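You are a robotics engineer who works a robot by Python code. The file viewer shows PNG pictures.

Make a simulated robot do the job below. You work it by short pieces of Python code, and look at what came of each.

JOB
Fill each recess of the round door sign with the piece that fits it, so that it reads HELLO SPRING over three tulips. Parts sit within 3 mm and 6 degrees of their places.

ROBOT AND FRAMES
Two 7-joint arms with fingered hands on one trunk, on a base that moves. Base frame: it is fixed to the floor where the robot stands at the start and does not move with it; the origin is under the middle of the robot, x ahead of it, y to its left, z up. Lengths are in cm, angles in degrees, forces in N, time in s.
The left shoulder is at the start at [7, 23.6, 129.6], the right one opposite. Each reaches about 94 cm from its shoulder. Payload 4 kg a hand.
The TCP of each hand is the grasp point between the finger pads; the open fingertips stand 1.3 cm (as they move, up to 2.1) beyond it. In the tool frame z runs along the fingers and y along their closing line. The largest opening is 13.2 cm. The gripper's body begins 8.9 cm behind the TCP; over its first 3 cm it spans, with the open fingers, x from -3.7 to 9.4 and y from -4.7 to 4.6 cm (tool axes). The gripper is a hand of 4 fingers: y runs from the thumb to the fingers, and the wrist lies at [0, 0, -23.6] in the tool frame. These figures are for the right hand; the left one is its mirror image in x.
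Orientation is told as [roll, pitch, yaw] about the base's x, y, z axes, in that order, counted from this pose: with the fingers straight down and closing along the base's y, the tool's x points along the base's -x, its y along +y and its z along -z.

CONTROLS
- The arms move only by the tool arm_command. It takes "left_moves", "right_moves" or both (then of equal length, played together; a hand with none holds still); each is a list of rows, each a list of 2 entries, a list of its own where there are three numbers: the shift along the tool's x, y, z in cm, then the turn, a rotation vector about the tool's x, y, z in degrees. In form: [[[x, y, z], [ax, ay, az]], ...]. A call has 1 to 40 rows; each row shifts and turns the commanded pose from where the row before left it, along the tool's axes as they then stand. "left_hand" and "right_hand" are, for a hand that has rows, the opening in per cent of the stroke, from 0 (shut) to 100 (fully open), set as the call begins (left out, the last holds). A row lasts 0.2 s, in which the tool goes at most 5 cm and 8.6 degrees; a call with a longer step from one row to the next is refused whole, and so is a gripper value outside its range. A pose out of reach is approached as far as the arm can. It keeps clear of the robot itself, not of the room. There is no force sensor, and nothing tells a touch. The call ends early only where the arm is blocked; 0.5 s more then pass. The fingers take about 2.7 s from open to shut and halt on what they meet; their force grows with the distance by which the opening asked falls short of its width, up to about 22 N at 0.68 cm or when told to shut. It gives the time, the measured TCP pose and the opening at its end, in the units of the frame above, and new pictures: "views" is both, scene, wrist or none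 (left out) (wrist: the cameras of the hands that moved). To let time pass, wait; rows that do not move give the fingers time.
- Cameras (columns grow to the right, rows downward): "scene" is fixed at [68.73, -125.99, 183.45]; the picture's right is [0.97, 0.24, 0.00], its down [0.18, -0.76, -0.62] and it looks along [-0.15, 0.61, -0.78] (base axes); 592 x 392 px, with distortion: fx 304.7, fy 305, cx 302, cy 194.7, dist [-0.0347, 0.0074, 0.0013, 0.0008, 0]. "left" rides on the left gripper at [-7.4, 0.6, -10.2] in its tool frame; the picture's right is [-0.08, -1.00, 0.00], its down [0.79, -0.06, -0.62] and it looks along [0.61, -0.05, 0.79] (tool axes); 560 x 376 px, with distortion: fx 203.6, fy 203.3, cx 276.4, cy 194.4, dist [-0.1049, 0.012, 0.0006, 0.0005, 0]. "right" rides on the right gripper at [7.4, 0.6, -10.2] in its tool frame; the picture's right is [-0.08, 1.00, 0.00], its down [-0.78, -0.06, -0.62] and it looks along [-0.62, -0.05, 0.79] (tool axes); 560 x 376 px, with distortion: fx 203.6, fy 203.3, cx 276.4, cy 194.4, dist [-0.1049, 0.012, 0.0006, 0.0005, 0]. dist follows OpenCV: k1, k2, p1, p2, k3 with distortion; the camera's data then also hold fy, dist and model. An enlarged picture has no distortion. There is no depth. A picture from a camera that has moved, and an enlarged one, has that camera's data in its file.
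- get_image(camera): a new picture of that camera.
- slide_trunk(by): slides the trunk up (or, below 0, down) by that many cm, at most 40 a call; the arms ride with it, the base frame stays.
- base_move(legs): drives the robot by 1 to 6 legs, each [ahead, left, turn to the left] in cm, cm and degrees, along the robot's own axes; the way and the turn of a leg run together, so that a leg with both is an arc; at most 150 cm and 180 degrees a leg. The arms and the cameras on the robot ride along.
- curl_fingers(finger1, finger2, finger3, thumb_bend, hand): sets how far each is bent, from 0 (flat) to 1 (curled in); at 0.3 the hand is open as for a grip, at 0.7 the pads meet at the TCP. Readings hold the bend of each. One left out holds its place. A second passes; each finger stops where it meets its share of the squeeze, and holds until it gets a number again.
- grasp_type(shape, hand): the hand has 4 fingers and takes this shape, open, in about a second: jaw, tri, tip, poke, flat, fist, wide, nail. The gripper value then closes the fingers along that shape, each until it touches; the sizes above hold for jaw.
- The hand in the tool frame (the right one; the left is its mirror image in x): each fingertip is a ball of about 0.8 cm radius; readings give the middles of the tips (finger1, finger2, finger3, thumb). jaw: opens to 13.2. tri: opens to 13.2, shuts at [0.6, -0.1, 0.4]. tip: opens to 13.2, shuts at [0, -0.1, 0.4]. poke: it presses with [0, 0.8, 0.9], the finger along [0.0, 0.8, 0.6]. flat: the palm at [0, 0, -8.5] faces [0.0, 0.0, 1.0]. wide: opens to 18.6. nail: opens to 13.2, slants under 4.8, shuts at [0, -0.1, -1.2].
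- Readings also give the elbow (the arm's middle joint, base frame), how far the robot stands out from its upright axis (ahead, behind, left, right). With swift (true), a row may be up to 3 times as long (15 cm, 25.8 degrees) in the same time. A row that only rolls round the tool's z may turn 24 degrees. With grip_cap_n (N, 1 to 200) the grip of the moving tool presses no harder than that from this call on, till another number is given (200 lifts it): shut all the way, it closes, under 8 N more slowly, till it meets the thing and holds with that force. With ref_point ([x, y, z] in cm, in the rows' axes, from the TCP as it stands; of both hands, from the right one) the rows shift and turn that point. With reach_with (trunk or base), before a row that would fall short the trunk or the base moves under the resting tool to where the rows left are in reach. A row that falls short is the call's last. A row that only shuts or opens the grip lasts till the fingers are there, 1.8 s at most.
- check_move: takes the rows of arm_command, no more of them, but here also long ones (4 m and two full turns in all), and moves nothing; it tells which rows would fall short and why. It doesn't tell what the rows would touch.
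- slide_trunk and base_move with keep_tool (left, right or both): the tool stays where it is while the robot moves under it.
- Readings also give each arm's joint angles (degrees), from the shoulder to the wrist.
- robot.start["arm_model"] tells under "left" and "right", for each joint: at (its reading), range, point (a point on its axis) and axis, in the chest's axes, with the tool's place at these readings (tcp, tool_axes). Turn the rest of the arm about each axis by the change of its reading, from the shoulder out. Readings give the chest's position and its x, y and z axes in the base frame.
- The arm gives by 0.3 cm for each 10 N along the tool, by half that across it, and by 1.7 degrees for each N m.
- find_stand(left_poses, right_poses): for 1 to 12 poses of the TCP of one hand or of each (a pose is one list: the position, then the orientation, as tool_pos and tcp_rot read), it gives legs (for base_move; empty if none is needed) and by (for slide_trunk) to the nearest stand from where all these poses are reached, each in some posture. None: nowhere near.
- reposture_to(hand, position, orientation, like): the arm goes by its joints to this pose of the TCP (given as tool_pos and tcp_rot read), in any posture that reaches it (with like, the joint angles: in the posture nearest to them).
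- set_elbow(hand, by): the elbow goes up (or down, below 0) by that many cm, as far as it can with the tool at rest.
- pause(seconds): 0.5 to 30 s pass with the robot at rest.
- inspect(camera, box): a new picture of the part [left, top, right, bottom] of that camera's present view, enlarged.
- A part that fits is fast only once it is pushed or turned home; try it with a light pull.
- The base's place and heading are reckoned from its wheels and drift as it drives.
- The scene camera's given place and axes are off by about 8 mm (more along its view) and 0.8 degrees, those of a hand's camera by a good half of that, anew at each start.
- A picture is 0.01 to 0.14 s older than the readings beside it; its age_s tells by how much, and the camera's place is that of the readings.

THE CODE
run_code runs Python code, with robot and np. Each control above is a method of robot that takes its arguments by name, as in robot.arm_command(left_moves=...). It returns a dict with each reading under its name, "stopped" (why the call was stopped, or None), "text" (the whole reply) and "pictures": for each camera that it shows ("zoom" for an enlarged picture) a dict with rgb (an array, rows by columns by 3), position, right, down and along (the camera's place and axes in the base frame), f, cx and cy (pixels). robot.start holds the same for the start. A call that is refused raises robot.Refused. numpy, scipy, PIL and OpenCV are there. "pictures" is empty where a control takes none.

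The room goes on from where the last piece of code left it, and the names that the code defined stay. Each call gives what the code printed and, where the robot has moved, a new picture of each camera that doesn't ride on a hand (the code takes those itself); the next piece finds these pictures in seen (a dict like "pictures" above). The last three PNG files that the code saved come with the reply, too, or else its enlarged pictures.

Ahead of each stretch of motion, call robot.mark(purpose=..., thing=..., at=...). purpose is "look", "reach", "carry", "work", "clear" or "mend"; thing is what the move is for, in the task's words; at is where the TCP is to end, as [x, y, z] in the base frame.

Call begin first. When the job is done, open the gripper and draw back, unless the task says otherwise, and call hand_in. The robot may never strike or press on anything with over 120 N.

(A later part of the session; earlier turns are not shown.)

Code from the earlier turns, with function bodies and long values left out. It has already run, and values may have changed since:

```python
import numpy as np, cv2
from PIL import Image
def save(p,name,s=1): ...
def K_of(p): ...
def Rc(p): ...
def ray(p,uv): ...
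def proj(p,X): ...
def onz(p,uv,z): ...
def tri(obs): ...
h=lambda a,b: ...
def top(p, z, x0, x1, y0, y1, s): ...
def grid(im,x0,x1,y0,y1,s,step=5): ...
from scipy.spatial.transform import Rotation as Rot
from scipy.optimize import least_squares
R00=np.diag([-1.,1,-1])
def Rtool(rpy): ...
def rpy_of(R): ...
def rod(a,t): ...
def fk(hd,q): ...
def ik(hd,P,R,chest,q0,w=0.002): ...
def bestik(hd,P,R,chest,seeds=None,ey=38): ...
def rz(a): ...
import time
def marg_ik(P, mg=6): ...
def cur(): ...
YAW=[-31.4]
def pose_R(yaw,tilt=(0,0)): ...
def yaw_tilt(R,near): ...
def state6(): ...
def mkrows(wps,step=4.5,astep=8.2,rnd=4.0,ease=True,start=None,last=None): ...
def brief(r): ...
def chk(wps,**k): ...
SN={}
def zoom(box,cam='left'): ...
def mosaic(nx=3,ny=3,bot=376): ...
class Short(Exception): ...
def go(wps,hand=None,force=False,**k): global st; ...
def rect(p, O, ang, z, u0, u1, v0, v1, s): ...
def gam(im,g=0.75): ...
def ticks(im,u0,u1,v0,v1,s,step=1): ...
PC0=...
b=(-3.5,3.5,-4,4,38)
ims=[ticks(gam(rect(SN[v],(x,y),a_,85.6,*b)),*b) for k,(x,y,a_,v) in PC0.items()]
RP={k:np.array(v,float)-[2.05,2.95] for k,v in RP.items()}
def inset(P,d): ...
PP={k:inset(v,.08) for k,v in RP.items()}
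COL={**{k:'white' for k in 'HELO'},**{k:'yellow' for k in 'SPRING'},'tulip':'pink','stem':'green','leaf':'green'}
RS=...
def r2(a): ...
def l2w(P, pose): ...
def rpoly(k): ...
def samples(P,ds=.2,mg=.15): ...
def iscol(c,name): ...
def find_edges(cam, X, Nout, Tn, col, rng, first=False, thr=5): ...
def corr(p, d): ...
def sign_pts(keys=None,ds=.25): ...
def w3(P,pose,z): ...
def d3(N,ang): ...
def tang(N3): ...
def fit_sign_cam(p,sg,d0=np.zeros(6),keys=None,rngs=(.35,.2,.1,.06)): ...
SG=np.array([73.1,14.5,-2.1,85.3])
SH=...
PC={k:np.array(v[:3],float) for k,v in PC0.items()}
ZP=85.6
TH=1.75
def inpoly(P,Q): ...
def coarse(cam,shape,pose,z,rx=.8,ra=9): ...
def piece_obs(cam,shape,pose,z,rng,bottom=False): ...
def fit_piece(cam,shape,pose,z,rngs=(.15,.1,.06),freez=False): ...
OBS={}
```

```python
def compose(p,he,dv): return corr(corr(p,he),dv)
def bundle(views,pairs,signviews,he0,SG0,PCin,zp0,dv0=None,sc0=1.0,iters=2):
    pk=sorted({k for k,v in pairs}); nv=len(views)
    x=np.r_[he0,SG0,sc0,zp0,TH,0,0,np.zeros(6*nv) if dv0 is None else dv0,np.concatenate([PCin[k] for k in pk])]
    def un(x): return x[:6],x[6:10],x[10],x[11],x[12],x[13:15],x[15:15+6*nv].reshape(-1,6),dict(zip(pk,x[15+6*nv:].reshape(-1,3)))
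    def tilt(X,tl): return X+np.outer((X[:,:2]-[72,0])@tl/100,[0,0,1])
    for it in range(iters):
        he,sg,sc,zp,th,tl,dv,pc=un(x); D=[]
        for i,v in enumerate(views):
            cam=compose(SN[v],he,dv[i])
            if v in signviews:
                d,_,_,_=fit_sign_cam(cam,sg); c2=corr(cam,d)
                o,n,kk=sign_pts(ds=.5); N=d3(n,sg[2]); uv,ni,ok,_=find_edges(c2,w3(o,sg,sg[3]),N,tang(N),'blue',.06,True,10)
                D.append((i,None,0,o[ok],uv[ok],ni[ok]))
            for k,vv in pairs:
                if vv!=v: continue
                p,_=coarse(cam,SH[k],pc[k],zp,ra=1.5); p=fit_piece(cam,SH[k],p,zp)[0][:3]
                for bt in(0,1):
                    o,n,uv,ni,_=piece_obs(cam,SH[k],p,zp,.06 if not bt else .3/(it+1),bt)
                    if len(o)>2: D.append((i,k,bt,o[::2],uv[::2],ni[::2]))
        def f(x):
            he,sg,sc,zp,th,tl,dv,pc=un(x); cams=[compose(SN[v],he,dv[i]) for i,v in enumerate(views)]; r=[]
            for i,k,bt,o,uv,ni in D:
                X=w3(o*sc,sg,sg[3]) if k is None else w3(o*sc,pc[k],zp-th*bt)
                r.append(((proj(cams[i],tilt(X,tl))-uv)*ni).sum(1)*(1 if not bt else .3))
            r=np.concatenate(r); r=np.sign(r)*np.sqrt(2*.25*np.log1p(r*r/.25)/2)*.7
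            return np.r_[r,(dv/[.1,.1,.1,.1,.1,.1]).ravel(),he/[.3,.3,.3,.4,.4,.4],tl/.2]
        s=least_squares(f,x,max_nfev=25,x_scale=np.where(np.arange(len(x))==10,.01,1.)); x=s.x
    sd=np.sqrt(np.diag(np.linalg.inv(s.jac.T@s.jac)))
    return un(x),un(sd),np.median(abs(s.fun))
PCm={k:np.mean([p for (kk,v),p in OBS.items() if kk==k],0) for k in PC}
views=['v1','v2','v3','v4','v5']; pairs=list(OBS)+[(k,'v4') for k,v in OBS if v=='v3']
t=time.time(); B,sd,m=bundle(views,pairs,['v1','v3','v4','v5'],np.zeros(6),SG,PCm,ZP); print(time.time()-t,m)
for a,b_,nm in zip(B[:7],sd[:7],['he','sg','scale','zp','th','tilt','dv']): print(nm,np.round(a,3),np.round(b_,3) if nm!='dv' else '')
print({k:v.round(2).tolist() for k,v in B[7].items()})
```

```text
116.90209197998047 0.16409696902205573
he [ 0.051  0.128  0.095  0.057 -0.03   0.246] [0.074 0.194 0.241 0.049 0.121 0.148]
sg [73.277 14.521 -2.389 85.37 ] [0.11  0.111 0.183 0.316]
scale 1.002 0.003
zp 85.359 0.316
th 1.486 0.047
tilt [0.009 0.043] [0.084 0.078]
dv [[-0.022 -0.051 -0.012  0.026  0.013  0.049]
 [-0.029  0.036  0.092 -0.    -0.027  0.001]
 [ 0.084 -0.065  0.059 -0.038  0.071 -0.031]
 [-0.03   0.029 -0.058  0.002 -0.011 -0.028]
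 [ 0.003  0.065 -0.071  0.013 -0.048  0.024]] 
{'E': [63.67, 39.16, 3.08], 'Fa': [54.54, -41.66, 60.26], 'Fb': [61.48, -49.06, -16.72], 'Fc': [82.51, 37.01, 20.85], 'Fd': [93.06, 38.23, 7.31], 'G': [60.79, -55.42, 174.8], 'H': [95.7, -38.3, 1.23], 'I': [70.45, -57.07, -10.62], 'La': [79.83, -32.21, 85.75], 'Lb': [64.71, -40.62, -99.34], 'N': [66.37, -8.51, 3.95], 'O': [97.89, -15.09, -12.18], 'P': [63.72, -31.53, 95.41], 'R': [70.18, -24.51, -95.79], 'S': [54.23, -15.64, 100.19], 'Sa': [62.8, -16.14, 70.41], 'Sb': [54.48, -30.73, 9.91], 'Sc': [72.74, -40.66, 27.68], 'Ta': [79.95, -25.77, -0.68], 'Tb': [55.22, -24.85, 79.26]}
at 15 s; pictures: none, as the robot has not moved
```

```python
HE=B[0].copy(); SG=B[1].copy(); ZP=B[3]; TH=1.5; PC.update({k:v.copy() for k,v in B[7].items()})
# nominal camera in the tool frame
Rn=np.mean([Rc(SN[k])@SN[k]['R'] for k in SN],0); print(Rn.round(4))
Rn=Rc({'right':Rn[0],'down':Rn[1],'along':Rn[2]}); CN=np.array([-7.4,.6,-10.2])
def toolcam(p,he=None):
    q={k:p[k] for k in('rgb','f','cx','cy','fy','dist','_f') if k in p}; q['position']=CN.copy(); q['right'],q['down'],q['along']=Rn
    return corr(q,HE if he is None else he)
def ballsil(cam,c,r,n=48):
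    v=np.asarray(c,float)-cam['position']; D=np.linalg.norm(v); v/=D; a=np.cross(v,[0,1,0]); a/=np.linalg.norm(a); b=np.cross(v,a)
    t=np.linspace(0,2*np.pi,n); rr=r*np.sqrt(1-r*r/D/D)
    return proj(cam,cam['position']+v*(D-r*r/D)+rr*(np.outer(np.cos(t),a)+np.outer(np.sin(t),b)))
def draw(im,uv,col=(255,0,0),closed=True,s=1):
    cv2.polylines(im,[np.round(((np.asarray(uv)+.5)*s-.5)*16).astype(np.int32)],closed,col,1,cv2.LINE_AA,4)
outs=[]
for k in('v1','v2'):
    cam=toolcam(SN[k]); im=gam(SN[k]['rgb'],.55).copy()
    for c,r_ in zip(SN[k]['st']['left_fingertips'],(.8,.8,.8,.95)): draw(im,ballsil(cam,c,r_))
    outs.append(im[440:900,200:1750])
Image.fromarray(np.vstack(outs)).save('a.png')
cam=toolcam(SN['v5']); s=50
ys=np.arange(-9,9,1/s); zs_=np.arange(-9,3,1/s); Y,Z=np.meshgrid(ys,zs_)
uv=proj(cam,np.c_[0*Y.ravel(),Y.ravel(),Z.ravel()]).astype(np.float32).reshape(Y.shape+(2,))
Image.fromarray(ticks(gam(cv2.remap(cam['rgb'],uv[...,0],uv[...,1],cv2.INTER_CUBIC),.55),-9,9,-3,9,s)).save('b.png')
```

```text
[[-0.0774 -0.997   0.0006]
 [ 0.7844 -0.0613 -0.6172]
 [ 0.6154 -0.0473  0.7868]]
at 15 s; pictures: a.png, b.png
```

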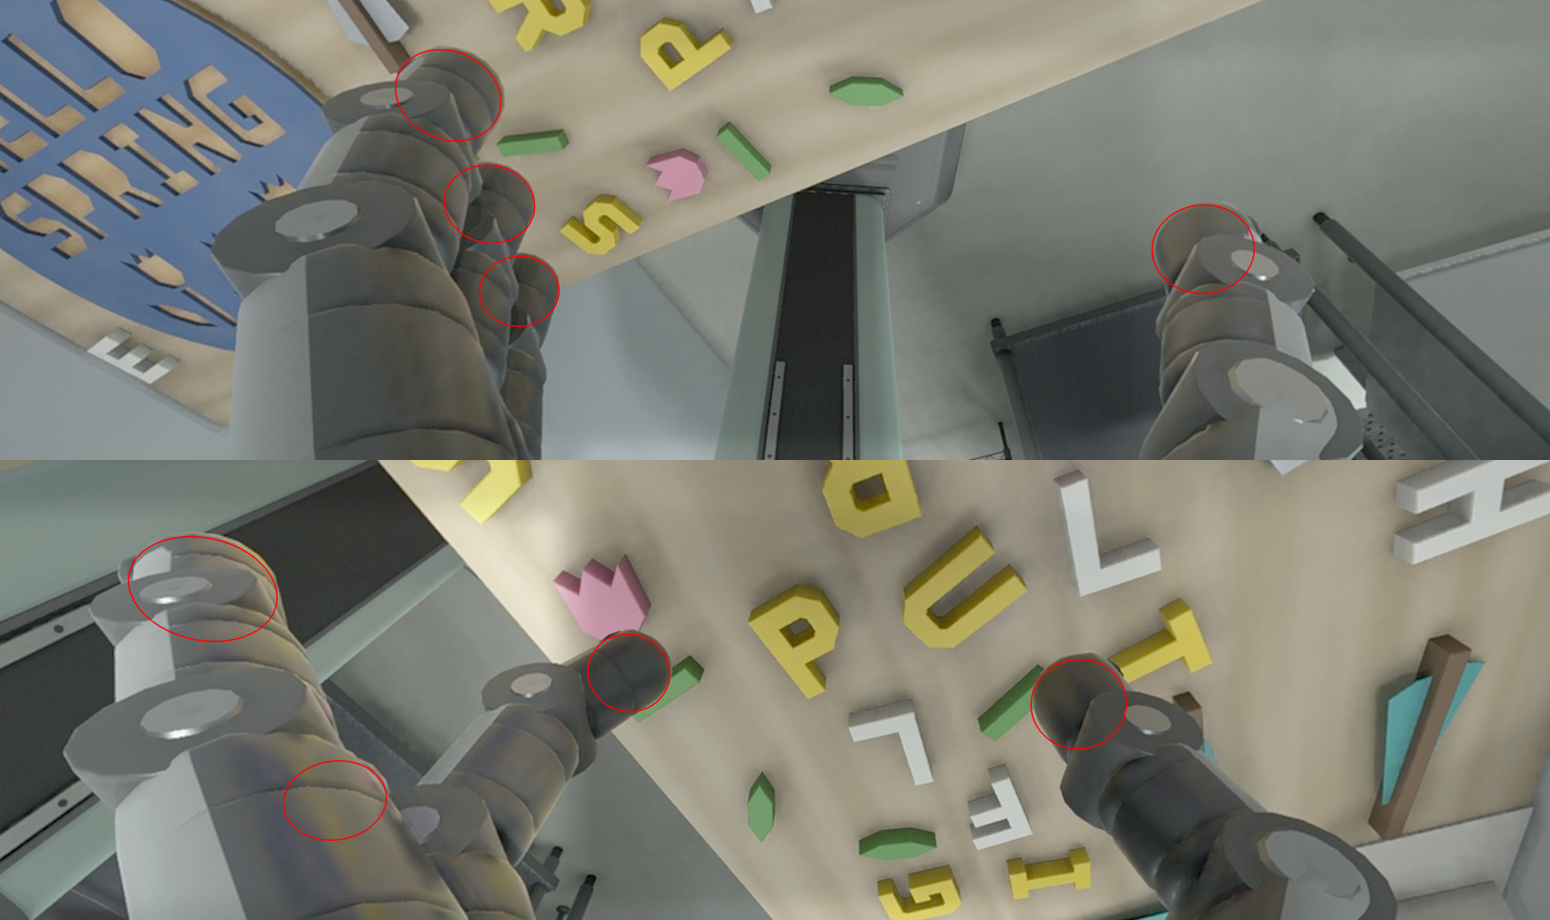

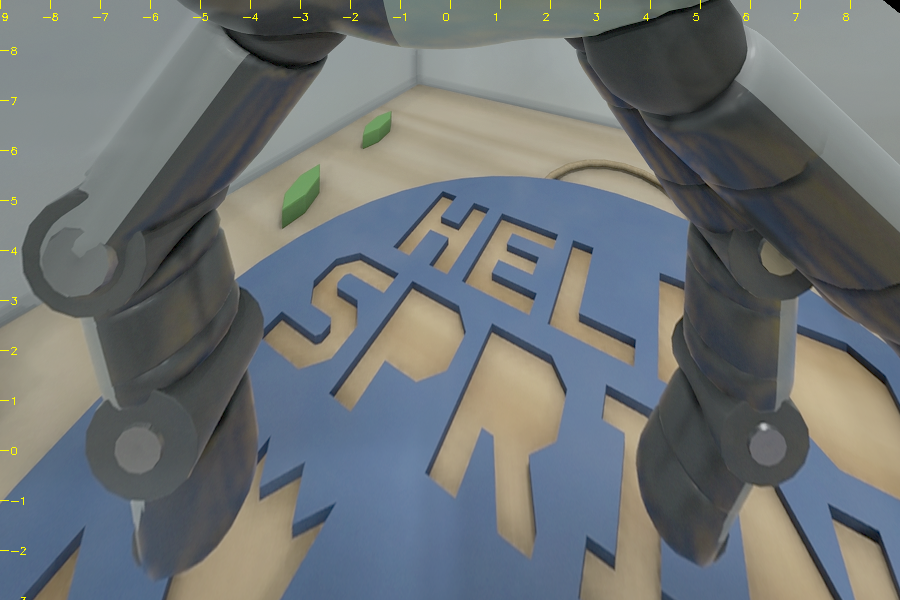

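```python
GZ=np.array([0,-.03,.44]); ZT=ZP-TH; HG=1.2
def grasp6(xy,z,yaw,lean=0,side=0):
    # pose of the TCP so that the middle of the two balls is at xy,z ; lean about the closing line, side about the tool's x
    a=np.radians(yaw); ty=np.array([-np.sin(a),np.cos(a)]); tx=np.array([-np.cos(a),-np.sin(a)])
    tl=ty*lean+tx*side; R=pose_R(yaw,tl)
    return np.r_[np.r_[xy,z]-R@GZ,yaw,tl]
def up(g,h,along=False):
    g=np.array(g,float); g[:3]+=-pose_R(g[3],g[4:])[:,2]*h if along else np.array([0,0,h]); return g
def look(X,half=3.5,zmax=6):
    # enlarged picture round world point X
    p=robot.get_image(camera='left')['pictures']['left']; c=corr(p,HE)
    Q=np.array([[i,j,k] for i in(-1,1) for j in(-1,1) for k in(-.4,.1)])*half+X
    uv=proj(c,Q); lo=uv.min(0).clip(0); hi=np.minimum(uv.max(0),[560,376])
    return zoom([lo[0],lo[1],hi[0],hi[1]])
def tool_of(p):
    R=Rc(p).T@Rn; P=p['position']-R@CN; y,t=yaw_tilt(R,YAW[0]); return np.r_[P,y,t]
def show(cam,polys,name,s=2,g=.7):
    im=cv2.resize(gam(np.asarray(cam['rgb']),g),None,fx=s,fy=s,interpolation=cv2.INTER_CUBIC)
    for X,col in polys: draw(im,proj(cam,X) if X.shape[1]==3 else X,col,True,s)
    Image.fromarray(im).save(name); return im
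gE=grasp6(l2w([[.3,0]],PC['E'])[0],ZT+HG,PC['E'][2]+270,12); print(gE)
robot.mark(purpose='reach',thing='letter E',at=gE[:3].tolist())
go([np.r_[65,27,92.5,258,7,0],up(gE,4,True)])
p=mosaic(3,3,240); SN['v6']=p; cam=corr(p,HE)
x0,_=coarse(cam,'E',PC['E'],ZP); x,fr,m=fit_piece(cam,'E',x0,ZP,freez=True); print(x,fr,m,tool_of(p))
show(cam,[(w3(PP['E'],x[:3],x[3]),(255,0,0)),(w3(PP['E'],x[:3],x[3]-TH),(0,255,0))],'a.png',.75);
```

```text
[ 63.71739667  38.76760132  85.48952375 273.08157442  11.98264812   0.64509232]
t 17.4 pos [63.71, 37.96, 89.39] rot [-0.1, 12.0, -86.7] w 7.69 q [88.5, 128.5, -121.4, 99.6, -58.6, -16.2, 94.6] elb [40.43, 32.01, 135.52] chest 136.67 
[63.80845677 38.59842317  3.23266501 85.34525456] 0.96045197740113 0.3192421573249386 [ 63.71314673  37.94928704  89.22240952 273.36932365  11.85614265   0.75260269]
at 17 s; pictures: scene, a.png
```

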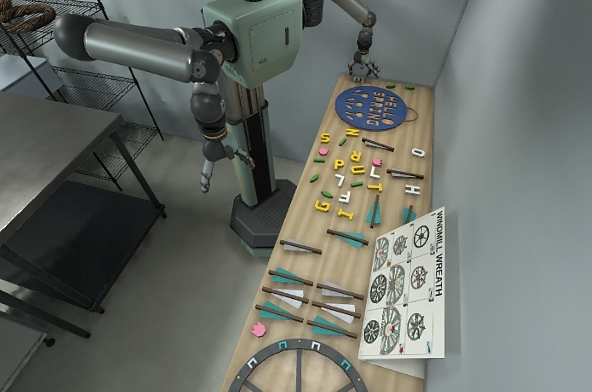

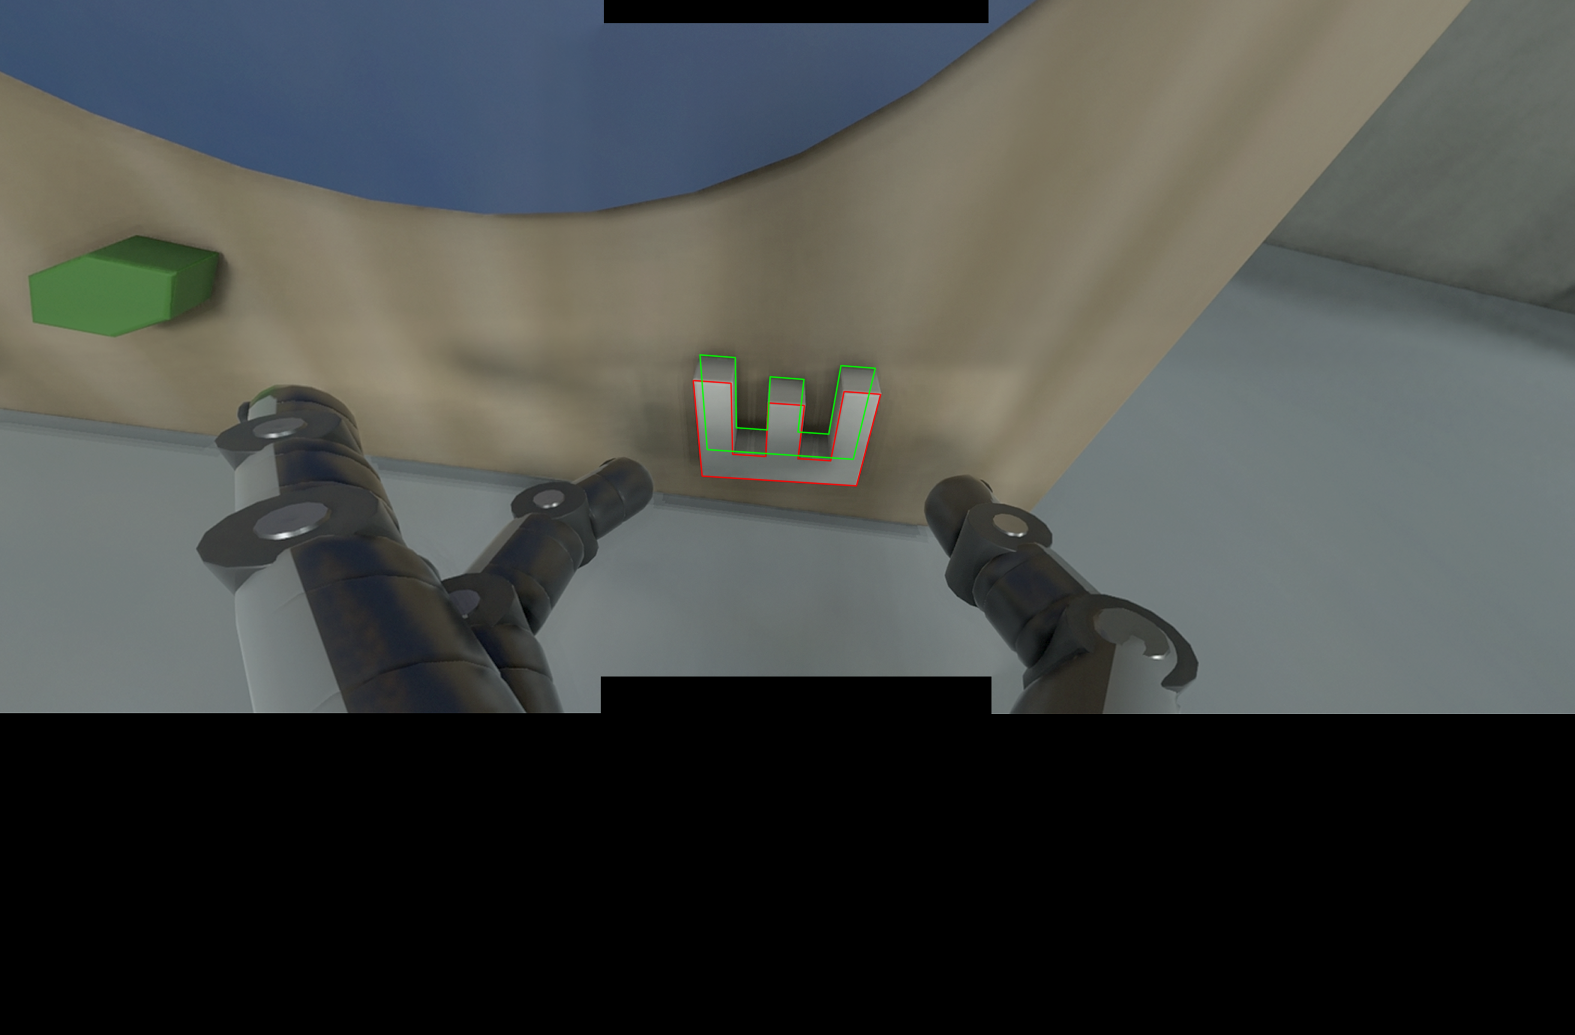

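```python
def avgpose(p):
    if p.get('avg'): return
    R1=Rc(p).T@Rn; P1=p['position']-R1@CN
    R=Rot.from_matrix([R1,p['R']]).mean().as_matrix(); P=(P1+p['P'])/2
    p['position']=P+R@CN; p['right'],p['down'],p['along']=Rn@R.T; p['avg']=True
for k in SN: avgpose(SN[k])
PC['E']=np.array([63.75,38.7,3.2]); PC['Fc']=np.array([82.2,36.7,21]); PC['Fd']=np.array([92.6,38,7.5])
views=['v1','v2','v3','v4','v5','v6']; pairs=list(OBS)+[(k,'v4') for k,v in OBS if v=='v3']+[('E','v6'),('Fc','v6')]
SG=np.array([73.2,14.5,-2.3,85.3])
t=time.time(); B,sd,m=bundle(views,pairs,['v1','v3','v4','v5'],HE,SG,PC,85.55); print(time.time()-t,m)
for a,b_,nm in zip(B[:7],sd[:7],['he','sg','scale','zp','th','tilt','dv']): print(nm,np.round(a,3),np.round(b_,3) if nm!='dv' else '')
print({k:v.round(2).tolist() for k,v in B[7].items()})
cam=compose(SN['v6'],B[0],B[6][5]); u=lambda a,b:np.array([a,b])/.75
print('table edge',onz(cam,[u(20,410),u(450,468),u(700,499),u(900,523)],B[3]-1.5).round(2))
print('wall floor',onz(cam,[u(1270,242),u(1420,277),u(1570,313)],0).round(2))
```

```text
120.38065481185913 0.16252609744085406
he [ 0.018  0.145  0.221  0.034 -0.132  0.349] [0.049 0.19  0.221 0.048 0.084 0.093]
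sg [73.318 14.312 -2.523 85.356] [0.058 0.066 0.109 0.307]
scale 0.999 0.002
zp 85.352 0.308
th 1.457 0.025
tilt [ 0.035 -0.06 ] [0.079 0.073]
dv [[ 0.001 -0.052  0.028  0.006  0.034  0.041]
 [ 0.025 -0.022  0.053 -0.007  0.013  0.027]
 [ 0.035 -0.02   0.001  0.031  0.    -0.051]
 [-0.05  -0.008 -0.036 -0.021  0.024 -0.002]
 [-0.031  0.042 -0.014  0.013 -0.038 -0.007]
 [ 0.022  0.077 -0.008 -0.02  -0.042  0.014]] 
{'E': [63.79, 38.88, 3.04], 'Fa': [54.5, -41.65, 60.14], 'Fb': [61.4, -49.05, -16.87], 'Fc': [82.57, 36.71, 20.75], 'Fd': [93.08, 37.9, 7.25], 'G': [60.7, -55.39, 174.67], 'H': [95.55, -38.42, 1.07], 'I': [70.32, -57.06, -10.76], 'La': [79.74, -32.3, 85.62], 'Lb': [64.65, -40.65, -99.48], 'N': [66.38, -8.63, 3.82], 'O': [97.79, -15.28, -12.35], 'P': [63.68, -31.58, 95.27], 'R': [70.14, -24.6, -95.92], 'S': [54.26, -15.71, 100.07], 'Sa': [62.8, -16.24, 70.28], 'Sb': [54.47, -30.76, 9.76], 'Sc': [72.66, -40.7, 27.67], 'Ta': [79.88, -25.88, -0.84], 'Tb': [55.22, -24.9, 79.13]}
table edge [[91.77 42.59 83.85]
 [77.11 43.43 83.85]
 [66.92 43.84 83.85]
 [57.77 44.15 83.85]]
wall floor [[ -27.67   48.32   -0.  ]
 [ -62.23   49.91    0.  ]
 [-100.73   51.84    0.  ]]
at 17 s; pictures: none, as the robot has not moved
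```

```python
HE=B[0].copy()
def ball_obs(p,i,r,a0,a1,he):
    cam=toolcam(p,he); c=np.array(p['st']['left_fingertips'][i]); sil=ballsil(cam,c,r,73); c2=proj(cam,[c])[0]
    n=sil-c2; n/=np.linalg.norm(n,axis=1)[:,None]; an=np.degrees(np.arctan2(-n[:,1],n[:,0])); m=((an-a0)%360)<((a1-a0)%360)
    ts=np.arange(-9,9,.5); q=sil[m][:,None]+ts[None,:,None]*n[m][:,None]
    pr=cv2.remap(cam['_f'],q[...,0].astype(np.float32),q[...,1].astype(np.float32),1).sum(2); g=pr[:,2:]-pr[:,:-2]
    j=g.argmax(1); ok=g.max(1)>15
    return c,q[np.arange(len(j)),j+1][ok]
D=[]
for v,i,r_,a0,a1 in [('v1',0,.8,-20,80),('v1',1,.8,-20,70),('v1',2,.8,-30,70),('v1',3,.95,80,195),('v2',1,.8,-50,75),('v2',3,.95,85,200),('v3',1,.8,-50,75),('v6',1,.8,-50,75),('v6',3,.95,85,200)]:
    c,uv=ball_obs(SN[v],i,r_,a0,a1,HE); D.append((v,i,c,uv))
def f(x):
    he=np.r_[x[:3],HE[3:]]; r=[]
    for v,i,c,uv in D:
        cam=toolcam(SN[v],he); d=ray(cam,uv); w=c-cam['position']; r.append(np.linalg.norm(np.cross(d,w),axis=1)-(x[4] if i==3 else x[3]))
    return np.concatenate(r)
s=least_squares(f,np.r_[HE[:3],.8,.95],loss='soft_l1',f_scale=.02); print(s.x.round(3),np.std(s.fun),'tool axes',(s.x[:3]@Rn).round(3),(HE[:3]@Rn).round(3))
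s2=least_squares(lambda x:f(np.r_[x[:3],.8,x[3]]),np.r_[HE[:3],.95],loss='soft_l1',f_scale=.02); print(s2.x.round(3),np.std(s2.fun),(s2.x[:3]@Rn).round(3))
```

```text
[0.023 0.201 0.167 0.797 0.968] 0.026847511063303808 tool axes [ 0.259 -0.043  0.007] [ 0.248 -0.037  0.084]
[0.025 0.2   0.171 0.968] 0.026803174622635765 [ 0.26  -0.045  0.011]
at 17 s; pictures: none, as the robot has not moved
```

```python
HE[:3]=[.024,.2,.169]; SG=B[1].copy(); SG[3]=85.43; ZP=85.43; TH=1.48; ZT=ZP-TH; PC.update({k:v.copy() for k,v in B[7].items()})
def measure_lying(k,name='a.png'):
    p=look(np.r_[PC[k][:2],ZP],3.6); cam=corr(p,HE)
    x0,_=coarse(cam,SH[k],PC[k],ZP,ra=4.5); x,fr,m=fit_piece(cam,SH[k],x0,ZP,freez=True); T=tool_of(p)
    print('piece',k,x.round(2),'seen',round(fr,2),'res',round(m,2),'tool',T.round(2))
    show(cam,[(w3(PP[SH[k]],x[:3],x[3]),(255,0,0)),(w3(PP[SH[k]],x[:3],x[3]-TH),(0,255,0))],name,1.3)
    return x,T,fr,m
x,T,fr,m=measure_lying('E')
gE=grasp6(l2w([[.2,0]],x[:3])[0],x[3]-TH+HG,x[2]+270,12); print(gE-T)
assert abs(x[3]-ZP)<.3 and fr>.8
go([gE],start=T,step=2)
pA=look(np.r_[x[:2],ZP],4.5); cam=corr(pA,HE); x2,fr,m=fit_piece(cam,'E',x[:3],x[3],rngs=(.3,.15,.1,.06),freez=True); T2=tool_of(pA)
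print(x2,fr,m,T2, 'want-is',grasp6(l2w([[.2,0]],x2[:3])[0],x2[3]-TH+HG,x2[2]+270,12)-T2)
show(cam,[(w3(PP['E'],x2[:3],x2[3]),(255,0,0))],'b.png',1.5);
```

```text
piece E [63.84 38.72  3.08 85.35] seen 0.85 res 0.24 tool [ 63.71  37.95  89.22 273.37  11.86   0.75]
[ 0.16828211  0.47915978 -3.7193603  -0.29413702  0.12657731 -0.10884629]
t 18.4 pos [64.01, 38.56, 85.75] rot [-0.1, 12.0, -87.2] w 7.69 q [91.8, 125.1, -129.6, 94.4, -52.6, -15.7, 92.6] elb [42.52, 31.85, 134.22] chest 136.67 
[63.86815413 38.7312455   3.04373862 85.34063218] 0.8192090395480226 0.3050295606683056 [ 64.03484611  38.53998578  85.57696721 272.84937621  11.93597138   0.78413977] want-is [-0.12125716 -0.09821729 -0.08595008  0.19436241  0.04710012 -0.14696043]
at 18 s; pictures: scene, a.png, b.png
```

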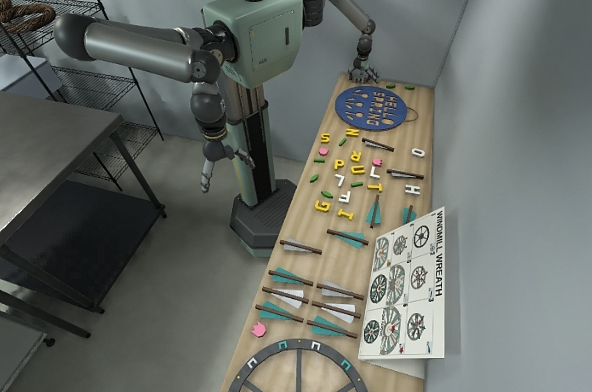

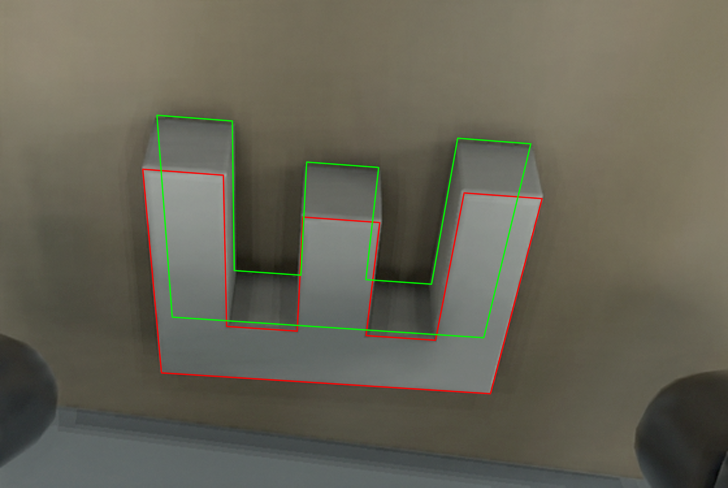

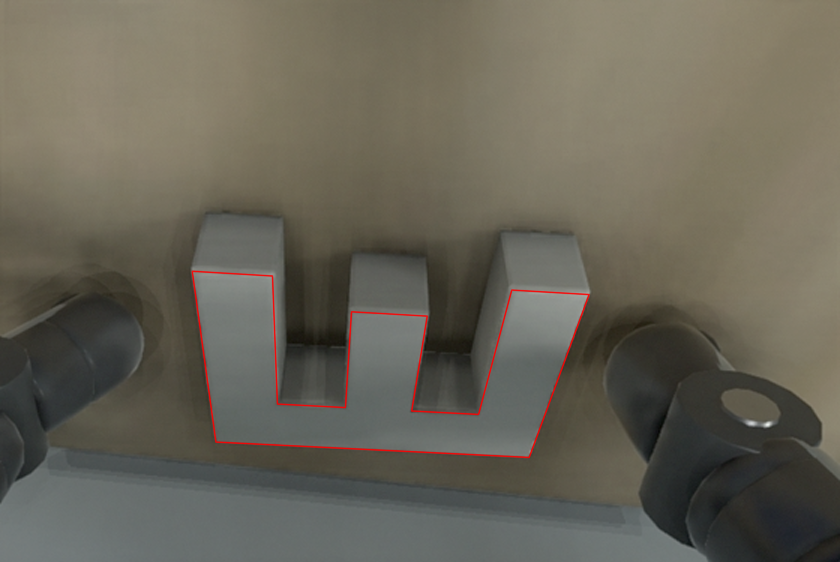

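```python
gE=grasp6(l2w([[.2,0]],x2[:3])[0],x2[3]-TH+HG,x2[2]+270,12)
rows,Q=mkrows([gE],start=T2)
st=robot.arm_command(left_moves=rows+[[[0,0,0],[0,0,0]]]*3,left_hand=0,grip_cap_n=8); brief(st); print(st['text'])
pB=look(np.r_[x[:2],ZP],4.5); cam=corr(pB,HE); x3,fr,m=fit_piece(cam,'E',x2[:3],x2[3],rngs=(.3,.15,.1,.06),freez=True); T3=tool_of(pB)
print(x3,fr,m,T3, 'want-is',grasp6(l2w([[.2,0]],x3[:3])[0],x3[3]-TH+HG,x3[2]+270,12)-T3)
show(cam,[(w3(PP['E'],x3[:3],x3[3]),(255,0,0))],'b.png',1.5);
```

```text
t 19.7 pos [63.87, 38.51, 85.55] rot [0.4, 12.1, -87.1] w 5.46 q [91.8, 125.7, -129.9, 94.9, -51.9, -16.2, 92.5] elb [41.87, 32.14, 133.96] chest 136.67 
time_s: 19.7
left_tool_pos: [63.87, 38.51, 85.55]
left_tcp_rot: [0.4, 12.1, -87.1]
left_width: 5.46
left_shape: tip
left_bend: [0.0, 0.54, 0.0, 0.52]
left_fingertips: [[-2.31, 10.29, -1.29], [0.05, 3.41, 0.54], [2.31, 10.29, -1.3], [-0.03, -3.95, 0.34]]
left_joint angles: [91.8, 125.7, -129.9, 94.9, -51.9, -16.2, 92.5]
left_elbow: [41.87, 32.14, 133.96]
right_tool_pos: [34.43, -74.12, 117.76]
right_tcp_rot: [0.0, 0.1, -31.5]
right_width: 13.2
right_shape: jaw
right_bend: [0.3, 0.3, 0.3, 0.3]
right_fingertips: [[2.33, 7.43, 0.58], [0.0, 7.33, 0.48], [-2.26, 7.37, 0.49], [-0.05, -7.47, 0.38]]
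right_joint angles: [-6.7, 117.7, 13.1, 126.4, -77.0, 25.0, 44.1]
right_elbow: [5.77, -71.69, 152.98]
left joints allow a turn about the tool's z of: [290.0, -100.0]
trunk travel left (down, up): [-84.7, 9.3]
robot x, y, heading: [24.09, -19.21, -31.5]
stands out: [43.3, 28.8, 78.9, 62.4]
chest position: [23.83, -19.27, 136.67]
chest axes: [[0.8535, -0.521, -0.0008], [0.521, 0.8535, -0.0006], [0.001, 0.0001, 1.0]]
[63.82176336 38.886086    2.55279763 85.37353976] 0.7853107344632768 0.3335454863073058 [ 64.00316824  38.55797765  85.51811027 272.93460656  12.12875534   0.23766481] want-is [-0.13845209  0.03825267  0.00581443 -0.38180893 -0.14066411  0.296815  ]
at 20 s; pictures: scene, b.png
```

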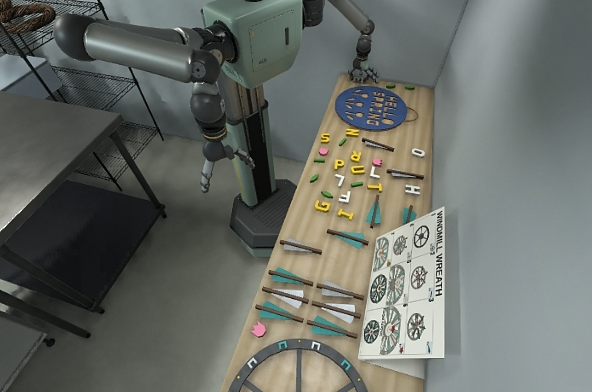

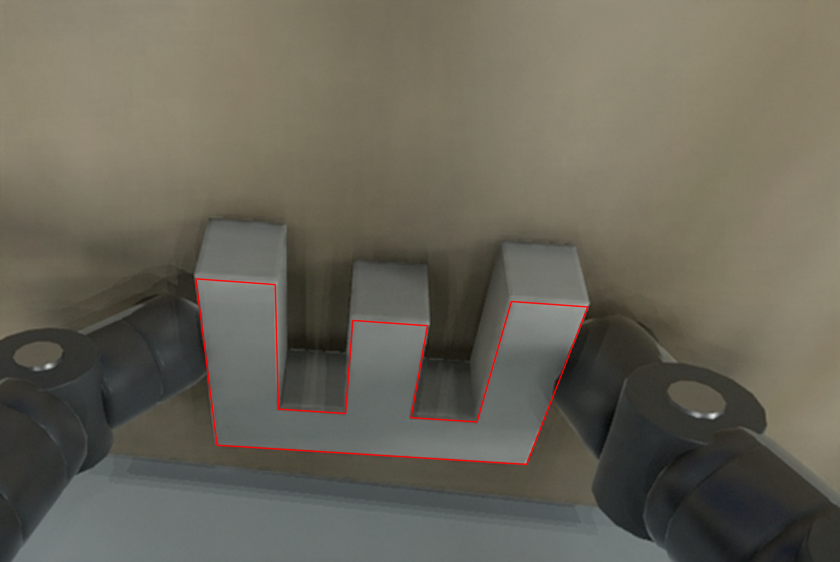

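```python
def T4(R,t): M=np.eye(4); M[:3,:3]=R; M[:3,3]=t; return M
def T6(g): return T4(pose_R(g[3],g[4:6]),g[:3])
def G6(M,near):
    y,t=yaw_tilt(M[:3,:3],near); return np.r_[M[:3,3],y,t]
def Tflat(x): return T4(rz(x[2]-90),[x[0],x[1],x[3]])
def ap(M,X): return X@M[:3,:3].T+M[:3,3]
def dT(d): return T4(Rot.from_rotvec(np.radians(d[3:6])).as_matrix(),d[:3])
inv=np.linalg.inv
PLACED={}
def rec_pose(k,h=0):
    s,u,v,a=RS[k]; return np.r_[l2w([[u,v]],SG)[0],SG[2]+a,SG[3]+TH+h]   # top face of a piece whose foot is h over the sign
def hidden(X,C,poly,M,mg=0):
    # is the sight line from X to the camera C cut by the prism (poly, pose M)?
    Xi=ap(inv(M),X); Ci=ap(inv(M),C[None])[0]; v=Ci-Xi; hid=np.zeros(len(X),bool); P=inset(poly,-mg)
    for w in np.linspace(-TH,0,12):
        t=(w-Xi[:,2])/v[:,2]; hid|=(t>1e-3)&inpoly(P,(Xi+v*t[:,None])[:,:2])
    return hid
def fit_held(p,shape,M0,rngs=(.25,.12,.06,.05),prior=(.3,.3,.3,3,3,3)):
    cam=toolcam(p); o,n,_=samples(PP[shape],.1,.18); x=np.zeros(7)
    O=np.c_[o,0*o[:,0]]; N=np.c_[n,0*o[:,0]]; Ob=O-[0,0,TH]
    for rng in rngs:
        M=M0@dT(x); Nw=N@M[:3,:3].T; Tw=tang(N)@M[:3,:3].T
        uv,ni,ok,_=find_edges(cam,ap(M,O),Nw,Tw,COL[shape],rng,first=rng<.1)
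        ci=ap(inv(M),cam['position'][None])[0]; v=ci-Ob; vis=((v*N).sum(1)/v[:,2]*TH>.3)&~hidden(ap(M,Ob+N*.03),cam['position'],PP[shape],M)
        ub,nb,okb,_=find_edges(cam,ap(M,Ob),Nw,Tw,COL[shape],rng); okb&=vis
        def f(x):
            M=M0@dT(x)
            return np.r_[((proj(cam,ap(M,O[ok]+N[ok]*x[6]))-uv[ok])*ni[ok]).sum(1),.35*((proj(cam,ap(M,Ob[okb]+N[okb]*x[6]))-ub[okb])*nb[okb]).sum(1),x[:6]/prior*.5,x[6]/.01]
        s=least_squares(f,x,loss='cauchy' if rng<.2 else 'soft_l1',f_scale=.7); x=s.x
    return M0@dT(x),dict(seen=round(ok.mean(),2),nb=int(okb.sum()),res=round(np.median(abs(s.fun[:ok.sum()])),2),d=x.round(2).tolist())
def fit_sign(ps,held=None,d0=None,rngs=(.3,.15,.08,.05)):
    o,n,kk=sign_pts(ds=.15); X=w3(o,SG,SG[3]); N=d3(n,SG[2]); d=np.zeros(6) if d0 is None else np.array(d0,float)
    base=[corr(p,HE) for p in ps]
    for rng in rngs:
        c0=corr(base[0],d); C=c0['position']; vis=np.ones(len(X),bool)
        for k in PLACED:
            M=Tflat(rec_pose(k,-.4)); near=np.linalg.norm(X[:,:2]-M[:2,3],axis=1)<8
            vis[near]&=~hidden(X[near]-N[near]*.03,C,RP[RS[k][0]],M)
            if rng>.1: vis&=(kk!=k)|(len(PLACED)>12)
        if held is not None: vis&=~hidden(X,C,PP[held[0]],cam2tool(c0)@held[1],.15)
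        D=[]
        for b in base:
            uv,ni,ok,ppc=find_edges(corr(b,d),X[vis],N[vis],tang(N[vis]),'blue',rng,first=rng<.2,thr=9); D.append((b,X[vis][ok],uv[ok],ni[ok]))
        f=lambda d:np.concatenate([((proj(corr(b,d),x)-uv)*ni).sum(1) for b,x,uv,ni in D]+[d/[.3,.3,.3,.15,.15,.15]])
        s=least_squares(f,d,loss='soft_l1' if rng>.1 else 'cauchy',f_scale=.6); d=s.x
    return d,dict(n=[len(x[1]) for x in D],res=round(np.median(abs(s.fun[:-6])),2),d=d.round(2).tolist())
def cam2tool(c):
    # true tool pose from a true camera pose
    tc=toolcam({'rgb':None,'f':1,'cx':0,'cy':0,'_f':0}); R=Rc(c).T@Rc(tc); return T4(R,c['position']-R@tc['position'])
def prism(shape,M,col=(255,0,0),col2=(0,255,0)):
    P=np.c_[PP[shape],np.zeros(len(PP[shape]))]; return [(ap(M,P),col),(ap(M,P-[0,0,TH]),col2)]
HM=inv(T6(T3))@Tflat(x3); HM,info=fit_held(pB,'E',HM); print(info); print(G6(T6(T3)@HM@T4(R00,[0,0,0]),0))
def place6(k,HM,h,near): return G6(Tflat(rec_pose(k,h))@inv(HM),near)
g=place6('E',HM,.7,270); print(g)
robot.mark(purpose='carry',thing='letter E',at=place6('E',HM,-.3,270)[:3].tolist())
a=state6(); a[:3]+=[0,-.5,4.5]
go([a,up(g,2.5),g],rnd=3)
def hover(k,shape,HM,name='a.png'):
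    X=(T6(state6())@HM)[:3,3]; p1=look(X,3.7); p2=look(X-[0,0,1.5],9)
    HM,i1=fit_held(p1,shape,HM); d,i2=fit_sign([p1,p2],(shape,HM))
    cam=corr(corr(p1,HE),d); TT=cam2tool(cam); M=TT@HM
    e=inv(Tflat(rec_pose(k,-TH)))@M@T4(np.eye(3),[0,0,-TH]); rv=np.degrees(Rot.from_matrix(e[:3,:3]).as_rotvec())
    print('held',i1,'sign',i2); print('foot vs recess: u,v,h (cm)',e[:3,3].round(3),'tilt u, tilt v, turn',rv.round(2))
    show(cam,prism(shape,M)+[(w3(rpoly(r_),SG,SG[3]),(255,255,0)) for r_ in RS if r_ not in PLACED and np.hypot(*(rec_pose(r_)[:2]-X[:2]))<9],name,1.8)
    return HM,G6(TT,YAW[0]),np.r_[e[:3,3],rv],(p1,p2,i1,i2)
HM,TT,e,_=hover('E','E',HM)
```

```text
{'seen': np.float64(0.77), 'nb': 0, 'res': np.float64(0.18), 'd': [0.04, 0.01, 0.04, -0.04, 0.02, -0.01, -0.01]}
[ 63.83009998  38.84354851  85.40964546 -87.45419511   0.0181259    0.03887405]
[ 83.53022578  18.68406372  87.71867255 267.8698129   12.08087152  -0.87142651]
t 22.6 pos [83.64, 18.76, 87.73] rot [0.2, 12.2, -91.7] w 5.28 q [85.7, 87.0, -120.9, 91.5, -61.4, -11.4, 124.7] elb [63.93, 24.55, 135.14] chest 136.97 
held {'seen': np.float64(0.92), 'nb': 25, 'res': np.float64(0.41), 'd': [-0.03, -0.02, 0.02, 0.28, -1.27, -0.16, -0.01]} sign {'n': [90, 1004], 'res': np.float64(0.16), 'd': [0.08, 0.05, -0.0, -0.15, 0.02, 0.12]}
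foot vs recess: u,v,h (cm) [-0.1    0.085  0.827] tilt u, tilt v, turn [-0.04 -0.94  0.27]
at 23 s; pictures: scene, a.png
```

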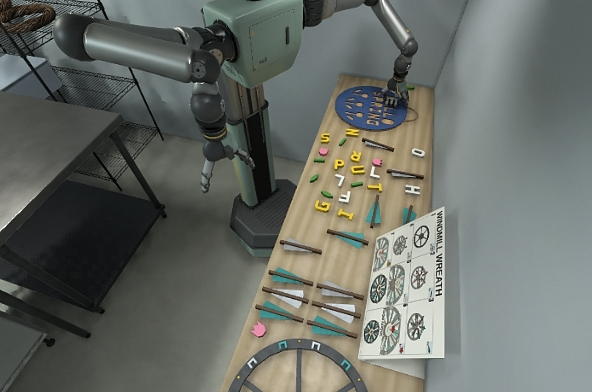

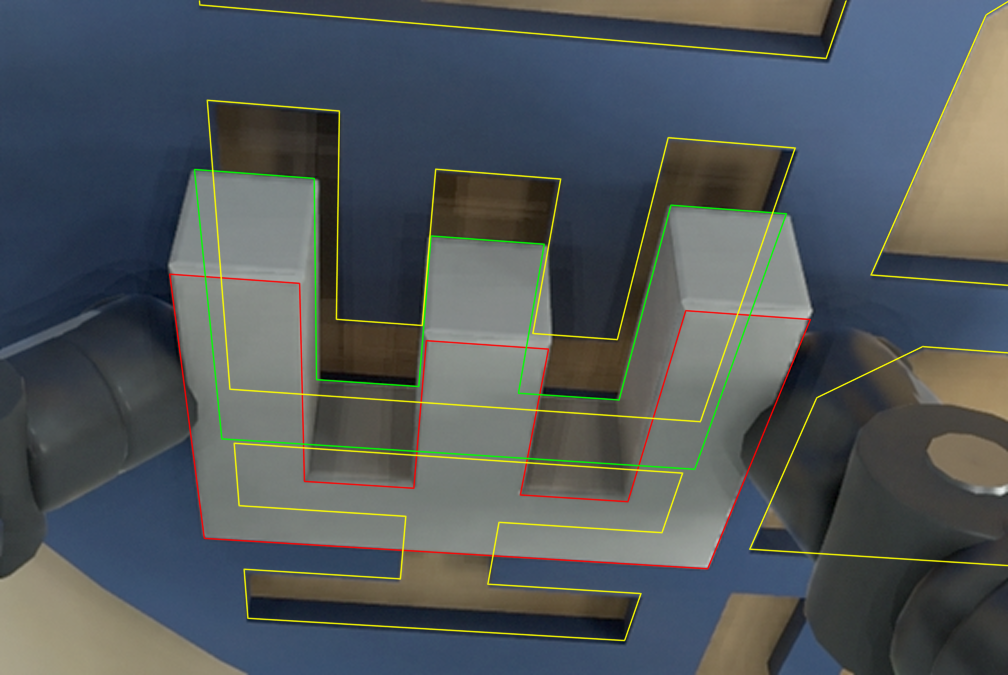

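```python
go([place6('E',HM,.2,YAW[0])],start=TT,step=1)
HM,TT,e,_=hover('E','E',HM); print(st['left_fingertips'])
```

```text
t 23.2 pos [83.69, 18.56, 87.17] rot [0.4, 13.2, -92.0] w 5.28 q [84.7, 85.9, -121.5, 91.4, -60.4, -12.3, 125.4] elb [64.4, 24.06, 134.93] chest 136.97 
held {'seen': np.float64(0.94), 'nb': 15, 'res': np.float64(0.33), 'd': [-0.03, -0.01, -0.03, 0.09, -0.0, -0.08, 0.0]} sign {'n': [66, 999], 'res': np.float64(0.17), 'd': [0.04, -0.06, -0.06, -0.28, 0.02, 0.09]}
foot vs recess: u,v,h (cm) [-0.044 -0.001  0.109] tilt u, tilt v, turn [ 0.19  0.04 -0.15]
[[-2.39, 7.84, 0.41], [-0.07, 3.24, 0.51], [2.3, 7.77, 0.44], [0.05, -3.76, 0.4]]
at 23 s; pictures: scene, a.png
```

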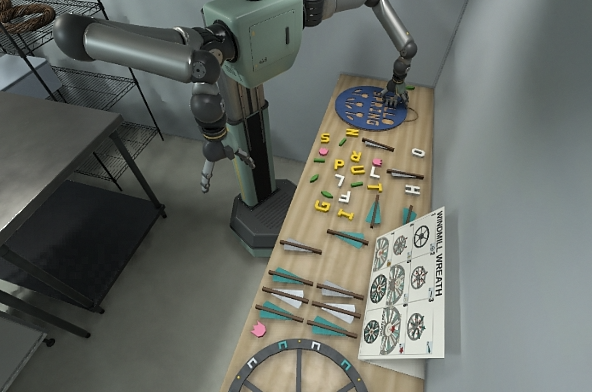

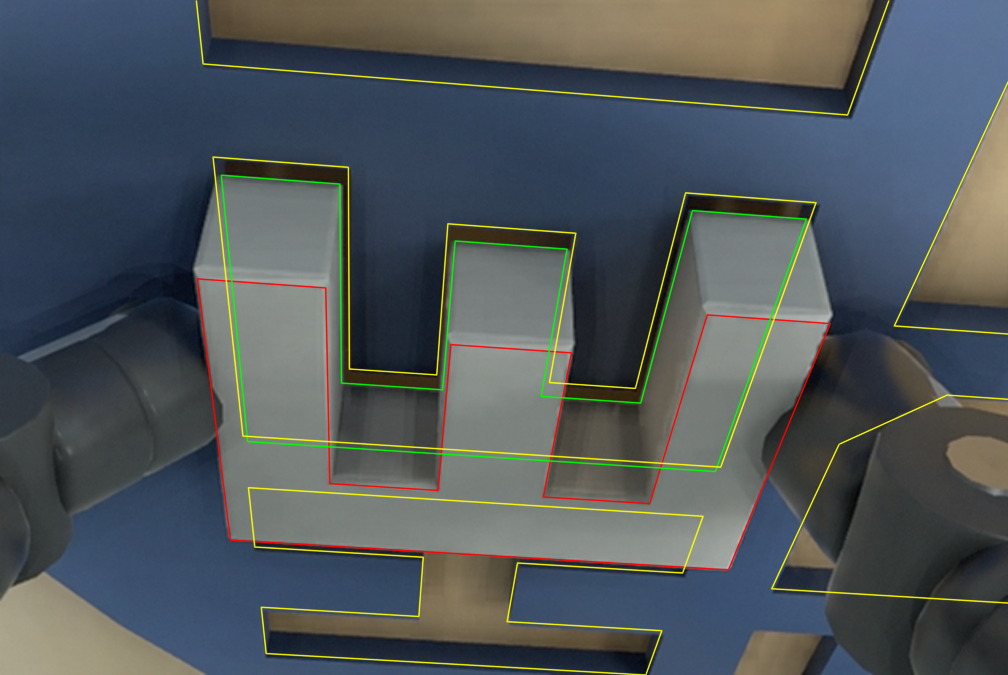

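```python
print(st['left_bend'],st['left_fingertips'],st['left_width'])
p=mosaic(2,2); save(p,'a.png',1)
q=zoom([340,75,420,128],'scene'); save(q,'b.png',1.5)
print(ap(T6(TT),np.array(st['left_fingertips']))[:,2]-SG[3])
```

```text
[0.26, 0.55, 0.26, 0.53] [[-2.39, 7.84, 0.41], [-0.07, 3.24, 0.51], [2.3, 7.77, 0.44], [0.05, -3.76, 0.4]] 5.28
[0.77443041 1.19584329 1.83346239 1.30060016]
at 23 s; pictures: a.png, b.png
```

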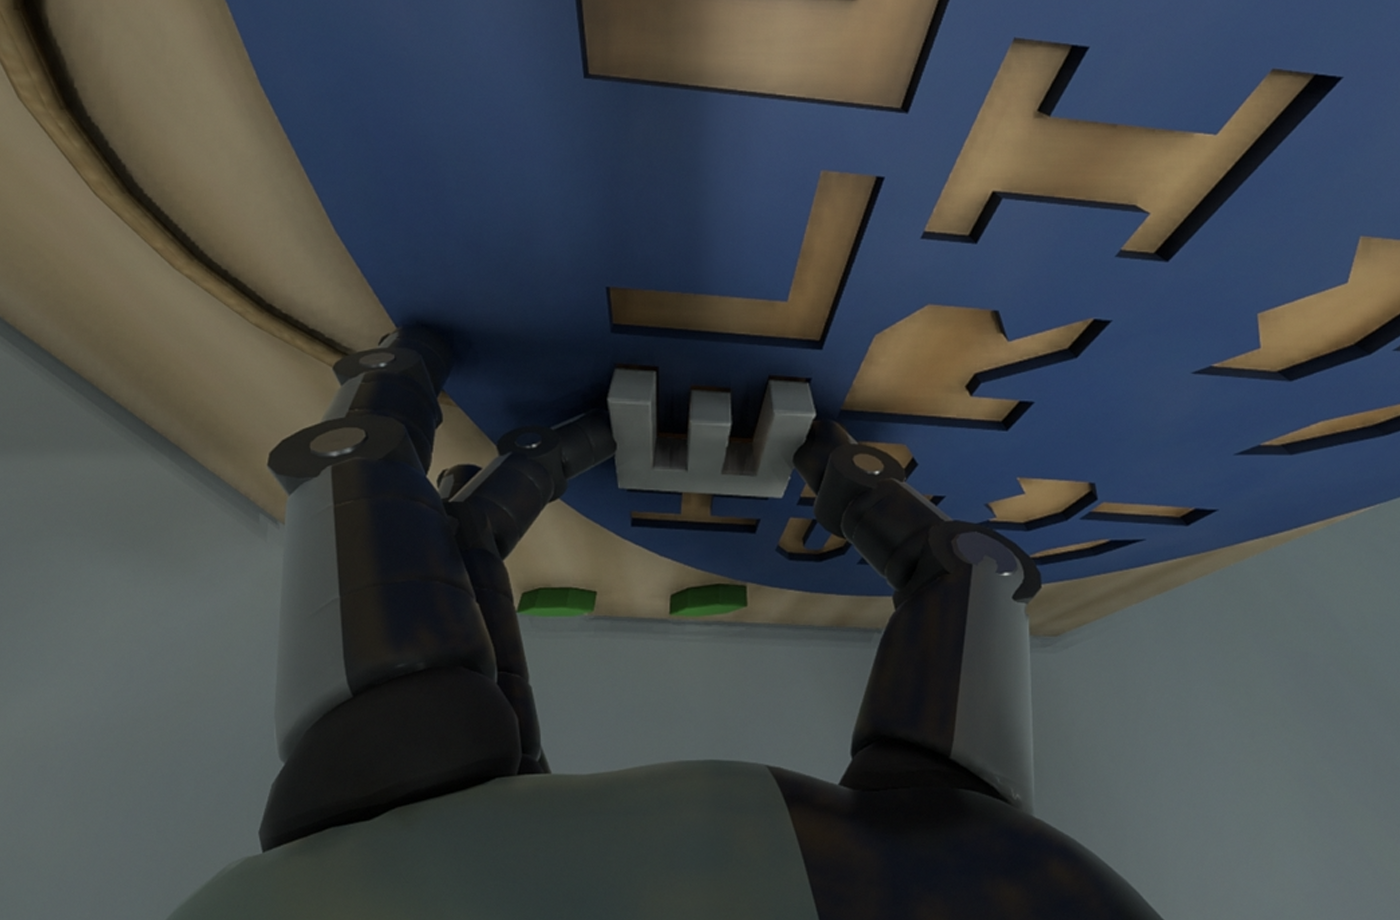

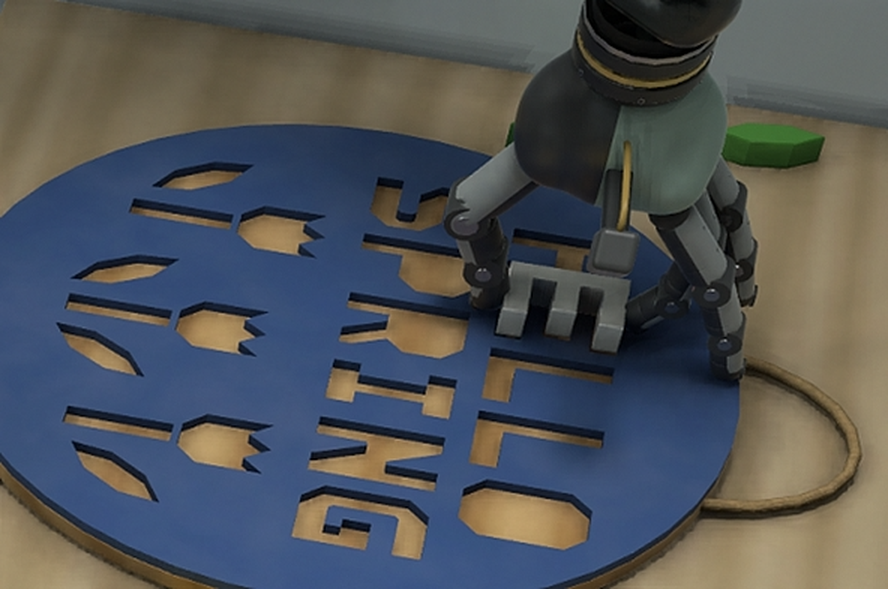

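```python
robot.mark(purpose='carry',thing='letter E',at=place6('E',HM,-.3,270)[:3].tolist())
st=robot.curl_fingers(finger1=0,finger3=0,hand='left'); brief(st); print(st['left_bend'],st['left_fingertips'],st['left_shape'])
HM,TT,e,_=hover('E','E',HM)
```

```text
t 24.2 pos [83.69, 18.57, 87.18] rot [0.4, 13.2, -91.9] w 11.64 q [84.7, 85.9, -121.4, 91.4, -60.4, -12.2, 125.4] elb [64.4, 24.06, 134.93] chest 136.97 
[0.13, 0.55, 0.13, 0.53] [[-2.43, 9.05, -0.38], [-0.07, 3.24, 0.51], [2.32, 9.07, -0.23], [0.05, -3.76, 0.4]] fingers
held {'seen': np.float64(0.93), 'nb': 18, 'res': np.float64(0.35), 'd': [0.04, 0.01, 0.03, -0.08, 0.06, 0.09, -0.01]} sign {'n': [71, 990], 'res': np.float64(0.18), 'd': [0.04, -0.05, -0.04, -0.27, 0.02, 0.1]}
foot vs recess: u,v,h (cm) [-0.017  0.006  0.144] tilt u, tilt v, turn [ 0.1   0.05 -0.04]
at 24 s; pictures: scene, a.png
```

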